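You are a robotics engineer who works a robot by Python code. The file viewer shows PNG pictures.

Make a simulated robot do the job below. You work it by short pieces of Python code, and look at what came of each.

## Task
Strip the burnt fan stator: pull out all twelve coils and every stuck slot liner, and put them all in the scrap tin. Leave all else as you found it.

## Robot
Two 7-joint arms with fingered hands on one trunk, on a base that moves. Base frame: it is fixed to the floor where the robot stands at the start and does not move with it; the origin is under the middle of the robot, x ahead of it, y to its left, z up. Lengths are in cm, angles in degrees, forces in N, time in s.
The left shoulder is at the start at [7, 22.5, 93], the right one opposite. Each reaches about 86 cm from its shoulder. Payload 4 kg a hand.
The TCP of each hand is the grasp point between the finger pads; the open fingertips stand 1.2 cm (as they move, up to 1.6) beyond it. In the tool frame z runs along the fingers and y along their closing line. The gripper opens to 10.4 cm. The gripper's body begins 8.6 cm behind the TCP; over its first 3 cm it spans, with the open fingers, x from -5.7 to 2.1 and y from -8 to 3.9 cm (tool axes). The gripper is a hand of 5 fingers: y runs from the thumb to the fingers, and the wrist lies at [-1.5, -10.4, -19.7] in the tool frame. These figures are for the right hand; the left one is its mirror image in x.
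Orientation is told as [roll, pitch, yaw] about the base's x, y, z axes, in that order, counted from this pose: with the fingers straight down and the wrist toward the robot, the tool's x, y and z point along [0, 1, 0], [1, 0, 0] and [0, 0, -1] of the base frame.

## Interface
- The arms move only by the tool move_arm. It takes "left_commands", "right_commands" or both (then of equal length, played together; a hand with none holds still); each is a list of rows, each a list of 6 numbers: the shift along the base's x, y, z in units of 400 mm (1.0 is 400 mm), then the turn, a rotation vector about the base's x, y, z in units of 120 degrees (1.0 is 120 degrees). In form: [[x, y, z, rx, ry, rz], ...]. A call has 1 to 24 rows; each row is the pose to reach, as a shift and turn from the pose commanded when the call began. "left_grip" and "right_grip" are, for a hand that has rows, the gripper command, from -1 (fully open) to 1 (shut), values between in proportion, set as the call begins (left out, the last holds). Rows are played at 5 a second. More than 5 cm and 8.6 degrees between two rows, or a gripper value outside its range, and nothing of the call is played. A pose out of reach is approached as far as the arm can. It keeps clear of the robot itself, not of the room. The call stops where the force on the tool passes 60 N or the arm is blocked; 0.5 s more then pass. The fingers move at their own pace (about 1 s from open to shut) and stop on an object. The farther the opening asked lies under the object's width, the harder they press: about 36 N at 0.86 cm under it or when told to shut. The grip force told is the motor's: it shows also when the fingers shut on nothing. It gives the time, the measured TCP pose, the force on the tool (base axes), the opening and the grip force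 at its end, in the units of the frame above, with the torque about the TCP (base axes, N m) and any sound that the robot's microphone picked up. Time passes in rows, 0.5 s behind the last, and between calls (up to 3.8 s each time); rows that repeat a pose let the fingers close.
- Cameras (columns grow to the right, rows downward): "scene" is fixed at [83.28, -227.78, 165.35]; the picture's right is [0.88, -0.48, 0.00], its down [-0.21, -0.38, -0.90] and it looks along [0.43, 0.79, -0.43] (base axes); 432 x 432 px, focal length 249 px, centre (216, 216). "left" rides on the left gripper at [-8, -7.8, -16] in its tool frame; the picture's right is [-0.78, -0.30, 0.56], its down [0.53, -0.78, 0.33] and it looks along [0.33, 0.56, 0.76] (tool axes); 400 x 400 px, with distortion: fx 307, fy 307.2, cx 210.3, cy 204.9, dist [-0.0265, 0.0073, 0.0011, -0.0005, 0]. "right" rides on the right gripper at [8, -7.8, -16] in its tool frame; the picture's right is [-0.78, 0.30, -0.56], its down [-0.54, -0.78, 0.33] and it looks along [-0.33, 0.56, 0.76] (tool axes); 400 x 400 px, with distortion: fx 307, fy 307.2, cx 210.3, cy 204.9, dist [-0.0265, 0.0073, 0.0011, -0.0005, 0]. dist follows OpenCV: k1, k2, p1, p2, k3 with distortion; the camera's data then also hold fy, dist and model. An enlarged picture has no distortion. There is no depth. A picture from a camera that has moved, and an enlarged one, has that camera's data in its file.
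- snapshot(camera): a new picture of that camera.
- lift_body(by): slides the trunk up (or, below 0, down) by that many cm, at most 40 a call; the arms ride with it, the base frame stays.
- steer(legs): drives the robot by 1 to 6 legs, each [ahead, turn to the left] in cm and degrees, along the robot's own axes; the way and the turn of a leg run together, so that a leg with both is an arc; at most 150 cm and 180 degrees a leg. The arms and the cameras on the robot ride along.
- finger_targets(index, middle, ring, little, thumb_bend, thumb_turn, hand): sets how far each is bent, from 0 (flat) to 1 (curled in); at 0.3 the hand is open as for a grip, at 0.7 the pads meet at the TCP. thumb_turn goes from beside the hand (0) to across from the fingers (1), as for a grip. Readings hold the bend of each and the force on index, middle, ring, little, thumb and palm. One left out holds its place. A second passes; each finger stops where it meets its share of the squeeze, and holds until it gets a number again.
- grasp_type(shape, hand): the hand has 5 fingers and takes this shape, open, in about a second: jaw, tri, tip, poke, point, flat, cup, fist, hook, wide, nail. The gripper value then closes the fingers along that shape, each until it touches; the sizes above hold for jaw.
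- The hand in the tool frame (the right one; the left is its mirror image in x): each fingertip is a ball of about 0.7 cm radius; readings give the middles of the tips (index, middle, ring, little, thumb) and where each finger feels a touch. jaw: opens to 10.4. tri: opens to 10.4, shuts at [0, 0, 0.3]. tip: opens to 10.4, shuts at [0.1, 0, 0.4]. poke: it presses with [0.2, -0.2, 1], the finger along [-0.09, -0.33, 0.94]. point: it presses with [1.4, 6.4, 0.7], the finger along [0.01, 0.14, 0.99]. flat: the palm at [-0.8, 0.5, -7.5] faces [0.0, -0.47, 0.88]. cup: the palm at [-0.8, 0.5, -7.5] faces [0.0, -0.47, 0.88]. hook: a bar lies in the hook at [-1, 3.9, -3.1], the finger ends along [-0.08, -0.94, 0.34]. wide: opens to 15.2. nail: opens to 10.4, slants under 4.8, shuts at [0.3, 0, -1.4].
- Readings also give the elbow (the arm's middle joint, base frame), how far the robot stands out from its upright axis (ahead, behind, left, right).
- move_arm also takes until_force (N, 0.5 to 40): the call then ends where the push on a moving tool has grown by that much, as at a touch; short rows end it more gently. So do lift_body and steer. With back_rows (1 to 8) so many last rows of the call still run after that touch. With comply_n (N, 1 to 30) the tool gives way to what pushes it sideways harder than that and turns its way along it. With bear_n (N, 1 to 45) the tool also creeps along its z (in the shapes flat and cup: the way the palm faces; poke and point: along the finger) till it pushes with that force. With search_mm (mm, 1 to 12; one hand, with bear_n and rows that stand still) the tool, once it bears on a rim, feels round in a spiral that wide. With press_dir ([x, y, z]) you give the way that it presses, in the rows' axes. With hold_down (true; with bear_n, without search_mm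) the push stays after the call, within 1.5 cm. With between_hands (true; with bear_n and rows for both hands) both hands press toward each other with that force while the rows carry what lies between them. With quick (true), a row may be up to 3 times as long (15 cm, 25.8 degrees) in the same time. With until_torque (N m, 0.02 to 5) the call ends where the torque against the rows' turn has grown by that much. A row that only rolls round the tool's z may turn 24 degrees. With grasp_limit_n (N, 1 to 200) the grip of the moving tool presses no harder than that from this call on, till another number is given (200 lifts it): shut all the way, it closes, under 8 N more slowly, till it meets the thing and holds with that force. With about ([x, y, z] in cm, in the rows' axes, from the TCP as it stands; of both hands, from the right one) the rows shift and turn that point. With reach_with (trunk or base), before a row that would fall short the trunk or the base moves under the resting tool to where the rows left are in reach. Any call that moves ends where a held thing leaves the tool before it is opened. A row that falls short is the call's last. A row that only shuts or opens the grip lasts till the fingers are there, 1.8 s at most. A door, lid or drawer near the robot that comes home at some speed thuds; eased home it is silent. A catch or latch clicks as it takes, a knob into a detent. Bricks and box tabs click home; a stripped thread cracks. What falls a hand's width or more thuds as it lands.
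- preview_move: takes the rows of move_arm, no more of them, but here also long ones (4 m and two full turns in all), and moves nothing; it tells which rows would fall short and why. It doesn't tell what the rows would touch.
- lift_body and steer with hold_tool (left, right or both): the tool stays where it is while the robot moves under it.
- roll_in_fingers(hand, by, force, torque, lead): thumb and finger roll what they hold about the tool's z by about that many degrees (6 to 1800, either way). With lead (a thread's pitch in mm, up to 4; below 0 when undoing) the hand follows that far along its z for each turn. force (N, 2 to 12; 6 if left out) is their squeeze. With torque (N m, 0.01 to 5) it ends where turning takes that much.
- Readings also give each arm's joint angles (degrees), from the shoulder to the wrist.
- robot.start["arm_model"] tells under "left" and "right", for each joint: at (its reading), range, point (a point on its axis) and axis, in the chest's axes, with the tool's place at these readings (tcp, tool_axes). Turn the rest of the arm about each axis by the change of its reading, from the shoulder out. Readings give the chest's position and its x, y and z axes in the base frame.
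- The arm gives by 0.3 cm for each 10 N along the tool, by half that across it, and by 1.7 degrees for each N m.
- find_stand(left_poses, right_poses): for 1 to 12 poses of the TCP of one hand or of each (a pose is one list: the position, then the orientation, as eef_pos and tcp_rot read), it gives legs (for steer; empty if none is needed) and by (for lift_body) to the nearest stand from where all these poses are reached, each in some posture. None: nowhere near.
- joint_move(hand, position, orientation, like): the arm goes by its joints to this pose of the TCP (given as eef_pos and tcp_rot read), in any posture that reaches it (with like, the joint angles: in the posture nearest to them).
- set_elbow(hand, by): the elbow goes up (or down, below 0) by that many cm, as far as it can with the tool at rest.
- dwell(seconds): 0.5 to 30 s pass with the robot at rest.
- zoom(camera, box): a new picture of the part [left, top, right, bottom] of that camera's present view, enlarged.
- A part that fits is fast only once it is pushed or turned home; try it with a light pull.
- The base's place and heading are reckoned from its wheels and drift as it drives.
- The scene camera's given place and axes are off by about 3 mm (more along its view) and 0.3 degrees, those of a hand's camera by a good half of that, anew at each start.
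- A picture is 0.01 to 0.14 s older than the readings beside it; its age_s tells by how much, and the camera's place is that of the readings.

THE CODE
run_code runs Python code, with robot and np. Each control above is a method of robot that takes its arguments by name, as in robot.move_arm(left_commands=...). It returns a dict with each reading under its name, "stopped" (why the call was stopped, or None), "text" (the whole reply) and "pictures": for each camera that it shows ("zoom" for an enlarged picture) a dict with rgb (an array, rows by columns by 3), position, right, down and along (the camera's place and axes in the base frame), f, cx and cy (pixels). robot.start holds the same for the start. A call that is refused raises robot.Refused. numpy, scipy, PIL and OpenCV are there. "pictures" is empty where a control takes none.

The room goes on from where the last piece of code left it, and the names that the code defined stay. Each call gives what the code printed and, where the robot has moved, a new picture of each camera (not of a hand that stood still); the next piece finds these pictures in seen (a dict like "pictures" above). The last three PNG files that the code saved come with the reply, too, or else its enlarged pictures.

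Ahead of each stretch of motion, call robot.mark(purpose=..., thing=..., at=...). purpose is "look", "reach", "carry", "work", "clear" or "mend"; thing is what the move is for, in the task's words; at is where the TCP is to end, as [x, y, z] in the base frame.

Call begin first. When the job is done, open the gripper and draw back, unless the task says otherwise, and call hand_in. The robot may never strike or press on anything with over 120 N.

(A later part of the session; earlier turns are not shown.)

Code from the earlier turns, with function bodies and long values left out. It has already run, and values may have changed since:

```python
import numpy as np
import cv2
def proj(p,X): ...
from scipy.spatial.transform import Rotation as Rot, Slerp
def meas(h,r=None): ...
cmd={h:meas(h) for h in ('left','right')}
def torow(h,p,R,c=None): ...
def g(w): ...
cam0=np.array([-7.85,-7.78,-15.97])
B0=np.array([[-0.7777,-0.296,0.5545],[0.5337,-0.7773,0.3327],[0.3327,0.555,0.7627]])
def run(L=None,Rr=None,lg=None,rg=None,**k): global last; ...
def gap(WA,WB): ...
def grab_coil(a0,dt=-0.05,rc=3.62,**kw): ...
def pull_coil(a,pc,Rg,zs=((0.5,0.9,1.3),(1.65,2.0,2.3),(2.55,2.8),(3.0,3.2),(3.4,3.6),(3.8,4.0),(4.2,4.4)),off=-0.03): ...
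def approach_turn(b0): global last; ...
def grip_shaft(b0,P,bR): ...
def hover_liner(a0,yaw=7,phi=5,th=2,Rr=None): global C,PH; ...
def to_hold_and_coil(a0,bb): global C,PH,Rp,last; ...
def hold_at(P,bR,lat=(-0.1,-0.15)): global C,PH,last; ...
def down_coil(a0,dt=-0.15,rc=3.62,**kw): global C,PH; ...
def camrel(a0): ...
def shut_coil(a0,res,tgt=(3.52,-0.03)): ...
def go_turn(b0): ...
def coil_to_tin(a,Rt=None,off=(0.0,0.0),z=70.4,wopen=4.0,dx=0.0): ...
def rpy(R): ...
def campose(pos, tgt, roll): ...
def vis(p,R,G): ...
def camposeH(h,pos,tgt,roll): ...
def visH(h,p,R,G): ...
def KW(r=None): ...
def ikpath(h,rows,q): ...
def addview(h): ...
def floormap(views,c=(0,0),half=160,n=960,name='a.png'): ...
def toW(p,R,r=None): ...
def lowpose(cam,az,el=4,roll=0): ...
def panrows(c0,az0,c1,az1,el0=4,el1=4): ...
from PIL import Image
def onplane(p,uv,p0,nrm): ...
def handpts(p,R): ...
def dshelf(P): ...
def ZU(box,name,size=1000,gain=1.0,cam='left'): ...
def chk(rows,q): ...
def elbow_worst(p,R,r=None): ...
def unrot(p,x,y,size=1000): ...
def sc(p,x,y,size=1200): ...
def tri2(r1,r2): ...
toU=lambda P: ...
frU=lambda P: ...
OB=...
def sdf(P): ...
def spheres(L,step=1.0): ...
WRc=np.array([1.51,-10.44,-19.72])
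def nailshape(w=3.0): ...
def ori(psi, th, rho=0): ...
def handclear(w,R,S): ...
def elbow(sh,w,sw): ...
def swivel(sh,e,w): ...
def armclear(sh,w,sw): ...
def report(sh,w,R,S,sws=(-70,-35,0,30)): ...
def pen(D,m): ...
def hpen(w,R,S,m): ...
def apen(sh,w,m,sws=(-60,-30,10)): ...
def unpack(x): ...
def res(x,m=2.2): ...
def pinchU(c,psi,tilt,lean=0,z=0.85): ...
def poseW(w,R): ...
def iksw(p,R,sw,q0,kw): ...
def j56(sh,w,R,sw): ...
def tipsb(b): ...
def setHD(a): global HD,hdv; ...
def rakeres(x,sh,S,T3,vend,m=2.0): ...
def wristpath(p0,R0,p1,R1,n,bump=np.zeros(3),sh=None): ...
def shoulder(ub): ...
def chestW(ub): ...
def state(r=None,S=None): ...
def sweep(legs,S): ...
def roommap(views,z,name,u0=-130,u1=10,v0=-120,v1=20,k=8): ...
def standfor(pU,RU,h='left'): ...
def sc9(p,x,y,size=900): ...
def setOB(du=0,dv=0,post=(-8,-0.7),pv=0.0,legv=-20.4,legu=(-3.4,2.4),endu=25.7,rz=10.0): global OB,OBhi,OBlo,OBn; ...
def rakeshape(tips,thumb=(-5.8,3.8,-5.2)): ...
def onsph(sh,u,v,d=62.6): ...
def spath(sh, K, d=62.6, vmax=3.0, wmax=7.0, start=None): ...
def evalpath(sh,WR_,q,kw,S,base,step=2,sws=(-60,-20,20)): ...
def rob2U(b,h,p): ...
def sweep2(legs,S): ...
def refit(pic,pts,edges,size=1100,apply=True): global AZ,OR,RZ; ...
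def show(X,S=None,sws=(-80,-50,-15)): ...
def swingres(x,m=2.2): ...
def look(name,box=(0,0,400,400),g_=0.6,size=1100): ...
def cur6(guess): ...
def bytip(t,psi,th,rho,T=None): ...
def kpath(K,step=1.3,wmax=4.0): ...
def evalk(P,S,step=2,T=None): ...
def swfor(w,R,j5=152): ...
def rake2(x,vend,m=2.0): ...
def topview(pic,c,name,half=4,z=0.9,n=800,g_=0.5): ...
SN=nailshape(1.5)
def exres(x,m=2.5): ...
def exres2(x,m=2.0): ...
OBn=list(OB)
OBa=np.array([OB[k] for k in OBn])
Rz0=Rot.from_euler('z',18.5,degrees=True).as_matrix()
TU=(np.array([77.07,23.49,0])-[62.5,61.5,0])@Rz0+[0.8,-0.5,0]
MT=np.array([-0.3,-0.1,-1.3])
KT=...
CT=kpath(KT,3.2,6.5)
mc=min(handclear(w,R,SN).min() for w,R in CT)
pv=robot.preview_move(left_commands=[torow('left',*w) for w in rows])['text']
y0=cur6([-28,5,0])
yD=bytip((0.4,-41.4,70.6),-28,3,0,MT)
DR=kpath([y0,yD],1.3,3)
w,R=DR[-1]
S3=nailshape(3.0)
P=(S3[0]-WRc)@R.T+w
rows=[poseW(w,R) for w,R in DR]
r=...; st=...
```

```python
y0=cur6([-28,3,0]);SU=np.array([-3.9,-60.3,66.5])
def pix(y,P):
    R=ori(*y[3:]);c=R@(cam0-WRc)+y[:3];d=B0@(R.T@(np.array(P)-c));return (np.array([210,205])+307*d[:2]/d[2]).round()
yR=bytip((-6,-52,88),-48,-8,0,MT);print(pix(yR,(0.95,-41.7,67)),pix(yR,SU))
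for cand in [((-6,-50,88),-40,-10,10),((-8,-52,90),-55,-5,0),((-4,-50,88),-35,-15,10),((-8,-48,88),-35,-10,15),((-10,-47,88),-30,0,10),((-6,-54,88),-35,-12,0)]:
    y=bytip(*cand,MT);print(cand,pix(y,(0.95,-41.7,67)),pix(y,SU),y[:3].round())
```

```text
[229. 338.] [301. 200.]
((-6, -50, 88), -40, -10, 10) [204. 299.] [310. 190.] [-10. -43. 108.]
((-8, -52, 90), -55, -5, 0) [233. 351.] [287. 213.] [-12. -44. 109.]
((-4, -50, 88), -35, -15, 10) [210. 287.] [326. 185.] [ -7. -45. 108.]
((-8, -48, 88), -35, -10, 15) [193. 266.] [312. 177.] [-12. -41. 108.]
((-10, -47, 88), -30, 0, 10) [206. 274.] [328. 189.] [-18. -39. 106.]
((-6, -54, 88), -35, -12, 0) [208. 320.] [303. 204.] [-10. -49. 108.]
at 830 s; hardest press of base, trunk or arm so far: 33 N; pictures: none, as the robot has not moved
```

```python
yR=bytip((-7,-49,87),-48,0,0,MT);yM=bytip((-0.5,-42,77),-31,3,0,MT)
BK=kpath([y0,yM,yR],2.8,5);print(len(BK),pix(yR,(0.95,-41.7,67)),pix(yR,SU),min(handclear(w,R,nailshape(9)).min() for w,R in BK[2:]).round(1),[float(min(armclear(st[0],w,s).min() for s in (-70,-50,-30)).round(1)) for w,R in BK])
rows=[poseW(w,R) for w,R in BK]
robot.mark(purpose='clear',thing='scrap tin and stator',at=[float(v) for v in rows[-1][0]])
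r=run(L=rows[:2]);print(r['stopped'])
r=run(L=rows[2:],Rr=[cmd['right']],lg=-1.0,rg=-1.0);st=state(S=nailshape(9));print(r['left_grip_width'],r['right_grip_width'])
lW=look('a.png',g_=0.8)
ct=proj(lW,frU((0.95,-41.7,66.5)))[0];cs=proj(lW,frU(SU))[0];print(ct,cs)
def boxat(c,h): 
    x=int(np.clip(c[0],h,400-h));y=int(np.clip(c[1],h,400-h));return (x-h,y-h,x+h,y+h)
lX=look('b.png',box=boxat(ct,55),g_=0.55);lY=look('c.png',box=boxat(cs,62),g_=0.7)
```

```text
8 [233. 334.] [311. 195.] 6.0 [1.4, 1.3, 1.1, 1.1, 1.2, 1.7, 2.6, 3.9]
None
stopped None | q [33.4, 28.5, -16.3, 122.2, 31.8, -105.6, 23.8] | F [-0.2, -0.1, -0.5] []
base [-59.9 -31.3   0. ] -40.0 sh [-40.  -18.7 106.8] elbow [-16.4 -18.6  83.2] wrist [-12.8 -39.8 105.6] swivel -58 hand 8.6 tip-stator | d 34.4 | -58: 6.5 winder
tips [[-3.1, -52.5, 85.5], [-6.3, -47.7, 90.6], [-5.4, -46.3, 91.4], [-4.7, -45.4, 92.2], [-10.7, -44.0, 85.7]]
9.41 9.5
[235.9768503  329.49670404] [309.83142909 194.02079602]
at 836 s; hardest press of base, trunk or arm so far: 33 N; pictures: scene, right, left, a.png, b.png, c.png
```

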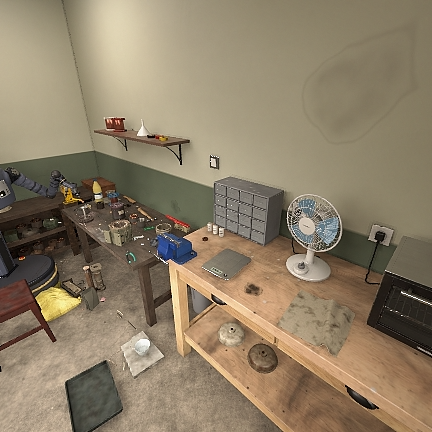

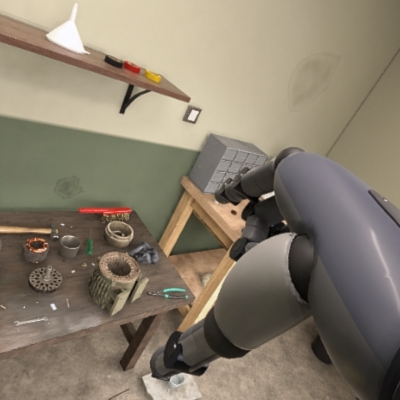

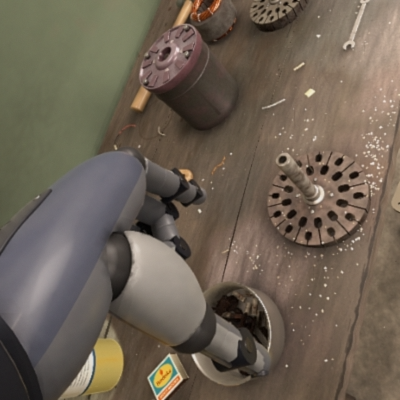

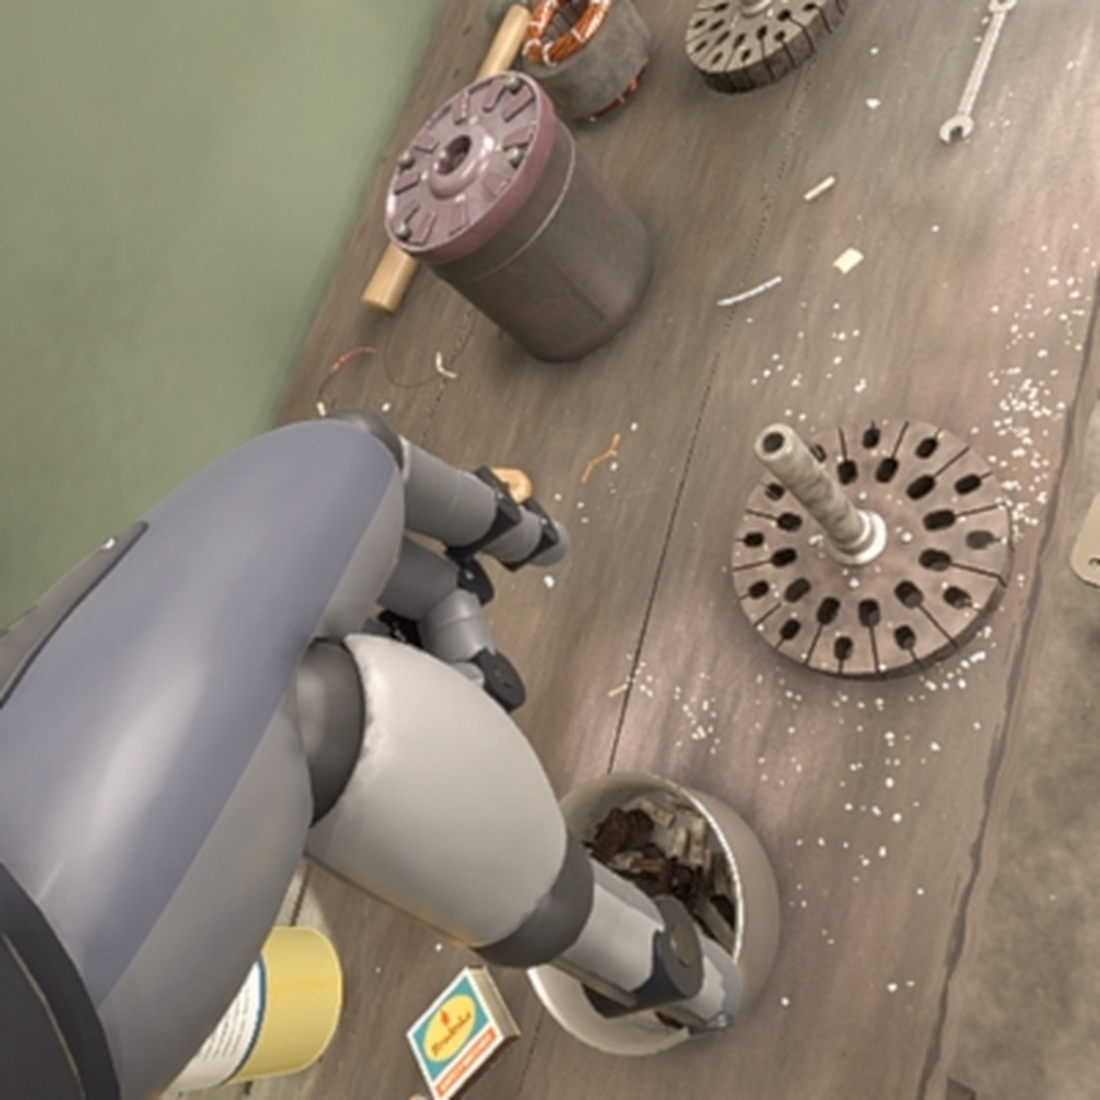

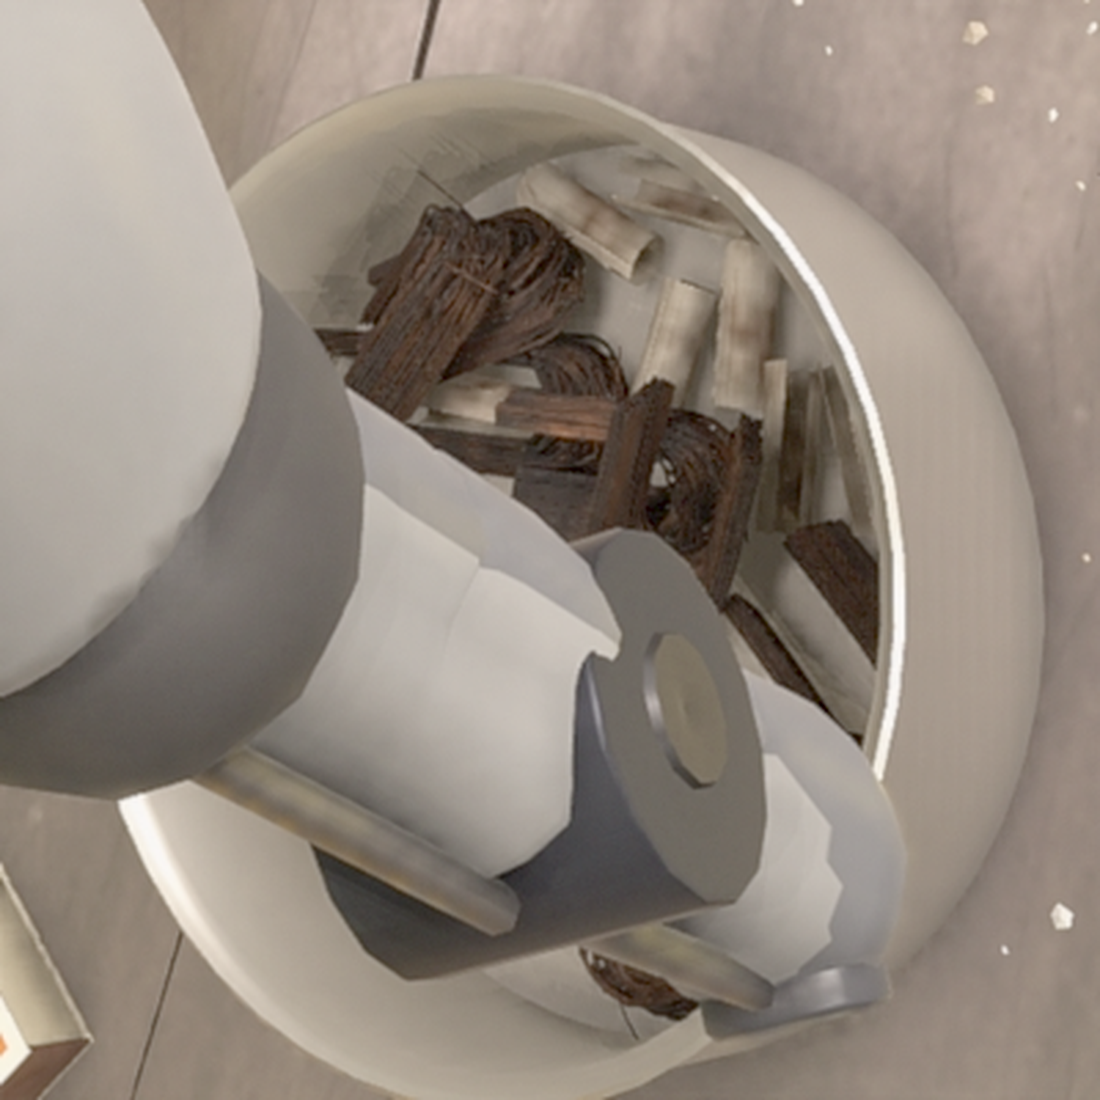

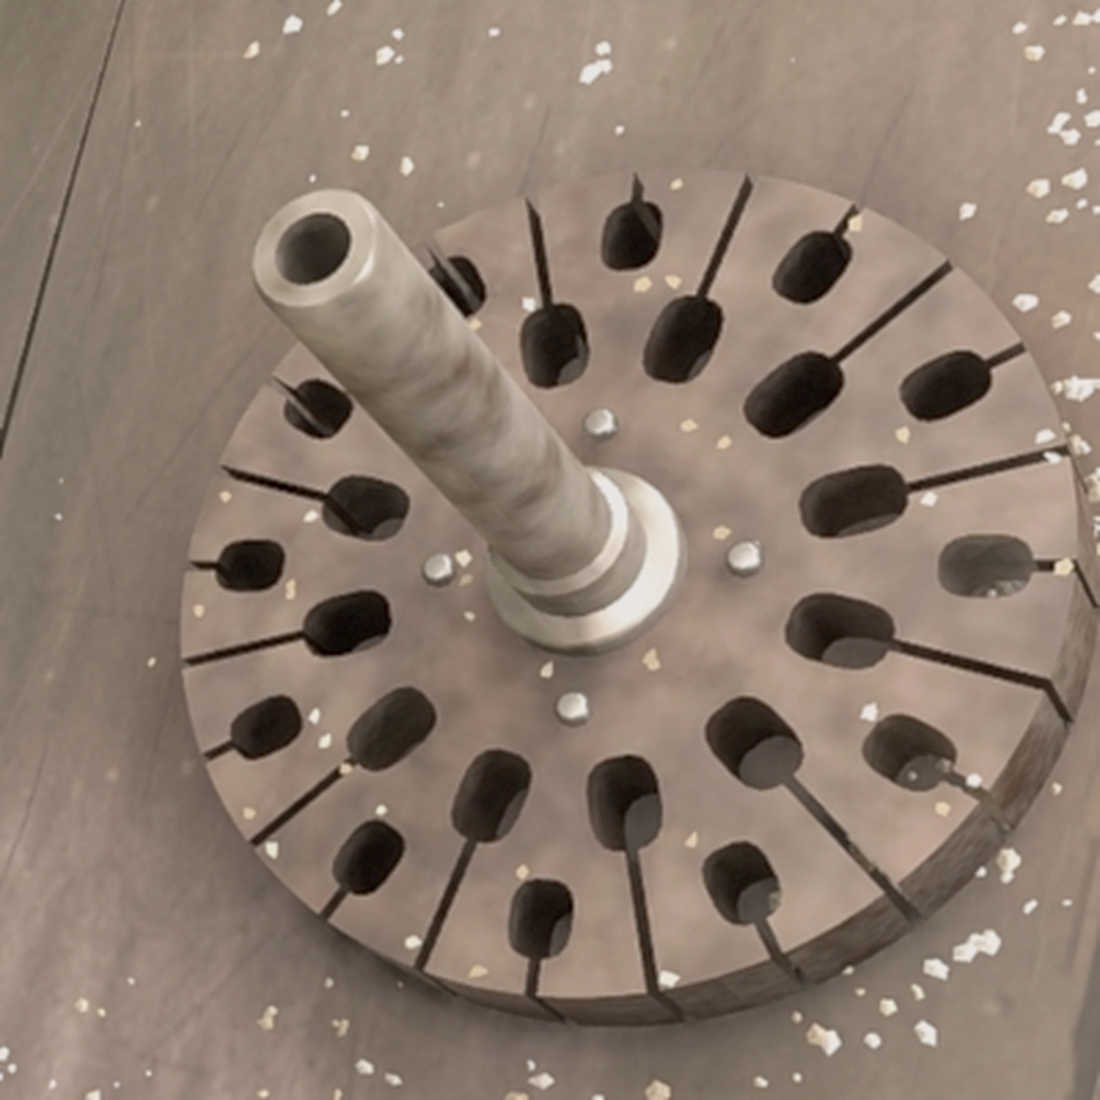

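```python
s0=robot.start['pictures']['scene']['rgb'];s1=robot.snapshot(camera='scene')['pictures']['scene']['rgb']
a=np.vstack([s0[165:360,0:260],s1[165:360,0:260]]);Image.fromarray(a).resize((1040,1560),Image.BICUBIC).save('c.png')
d=np.abs(cv2.GaussianBlur(s0,(3,3),0).astype(float)-cv2.GaussianBlur(s1,(3,3),0)).max(2);Image.fromarray(np.clip(d*5,0,255).astype(np.uint8)).resize((1000,1000),Image.NEAREST).save('d.png')
```

```text
at 838 s; hardest press of base, trunk or arm so far: 33 N; pictures: c.png, d.png
```

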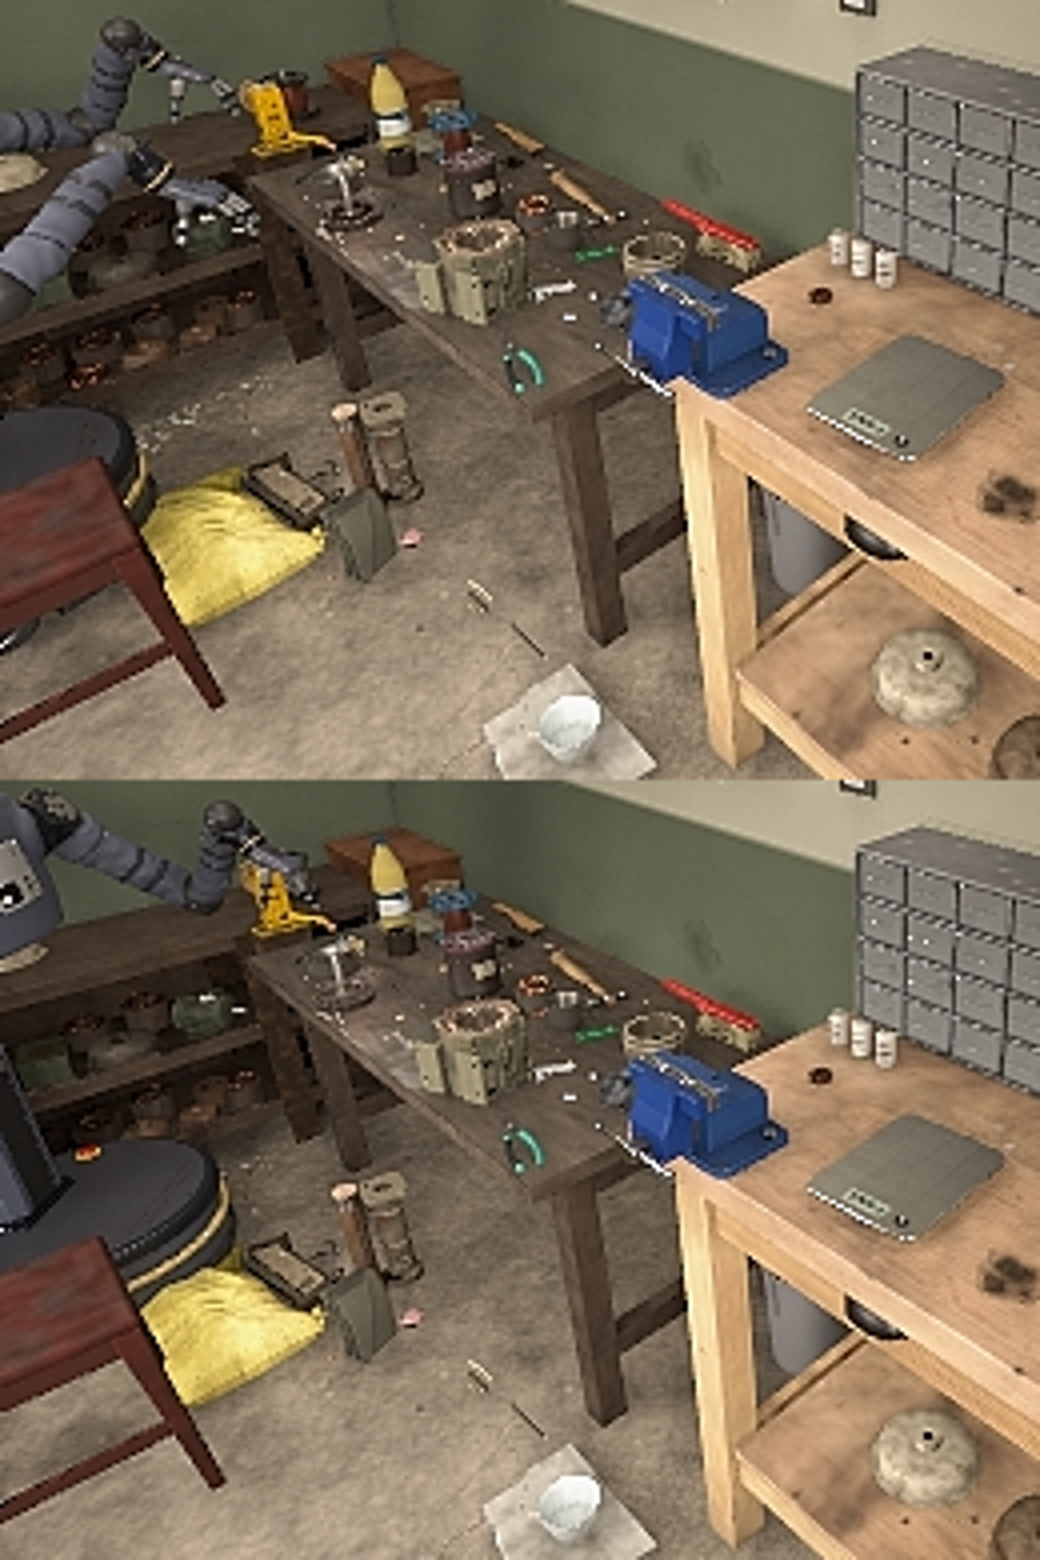

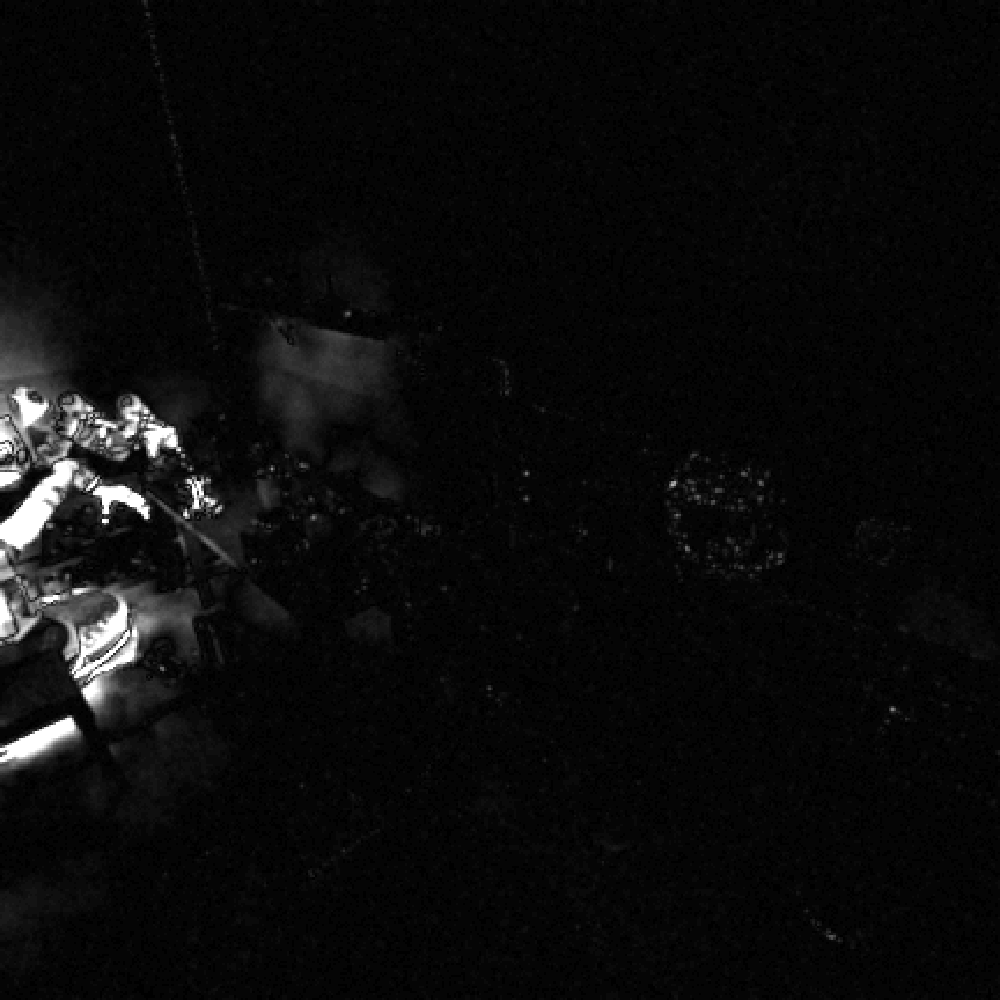

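Request:
hand_in()

```text
Handed in.
```

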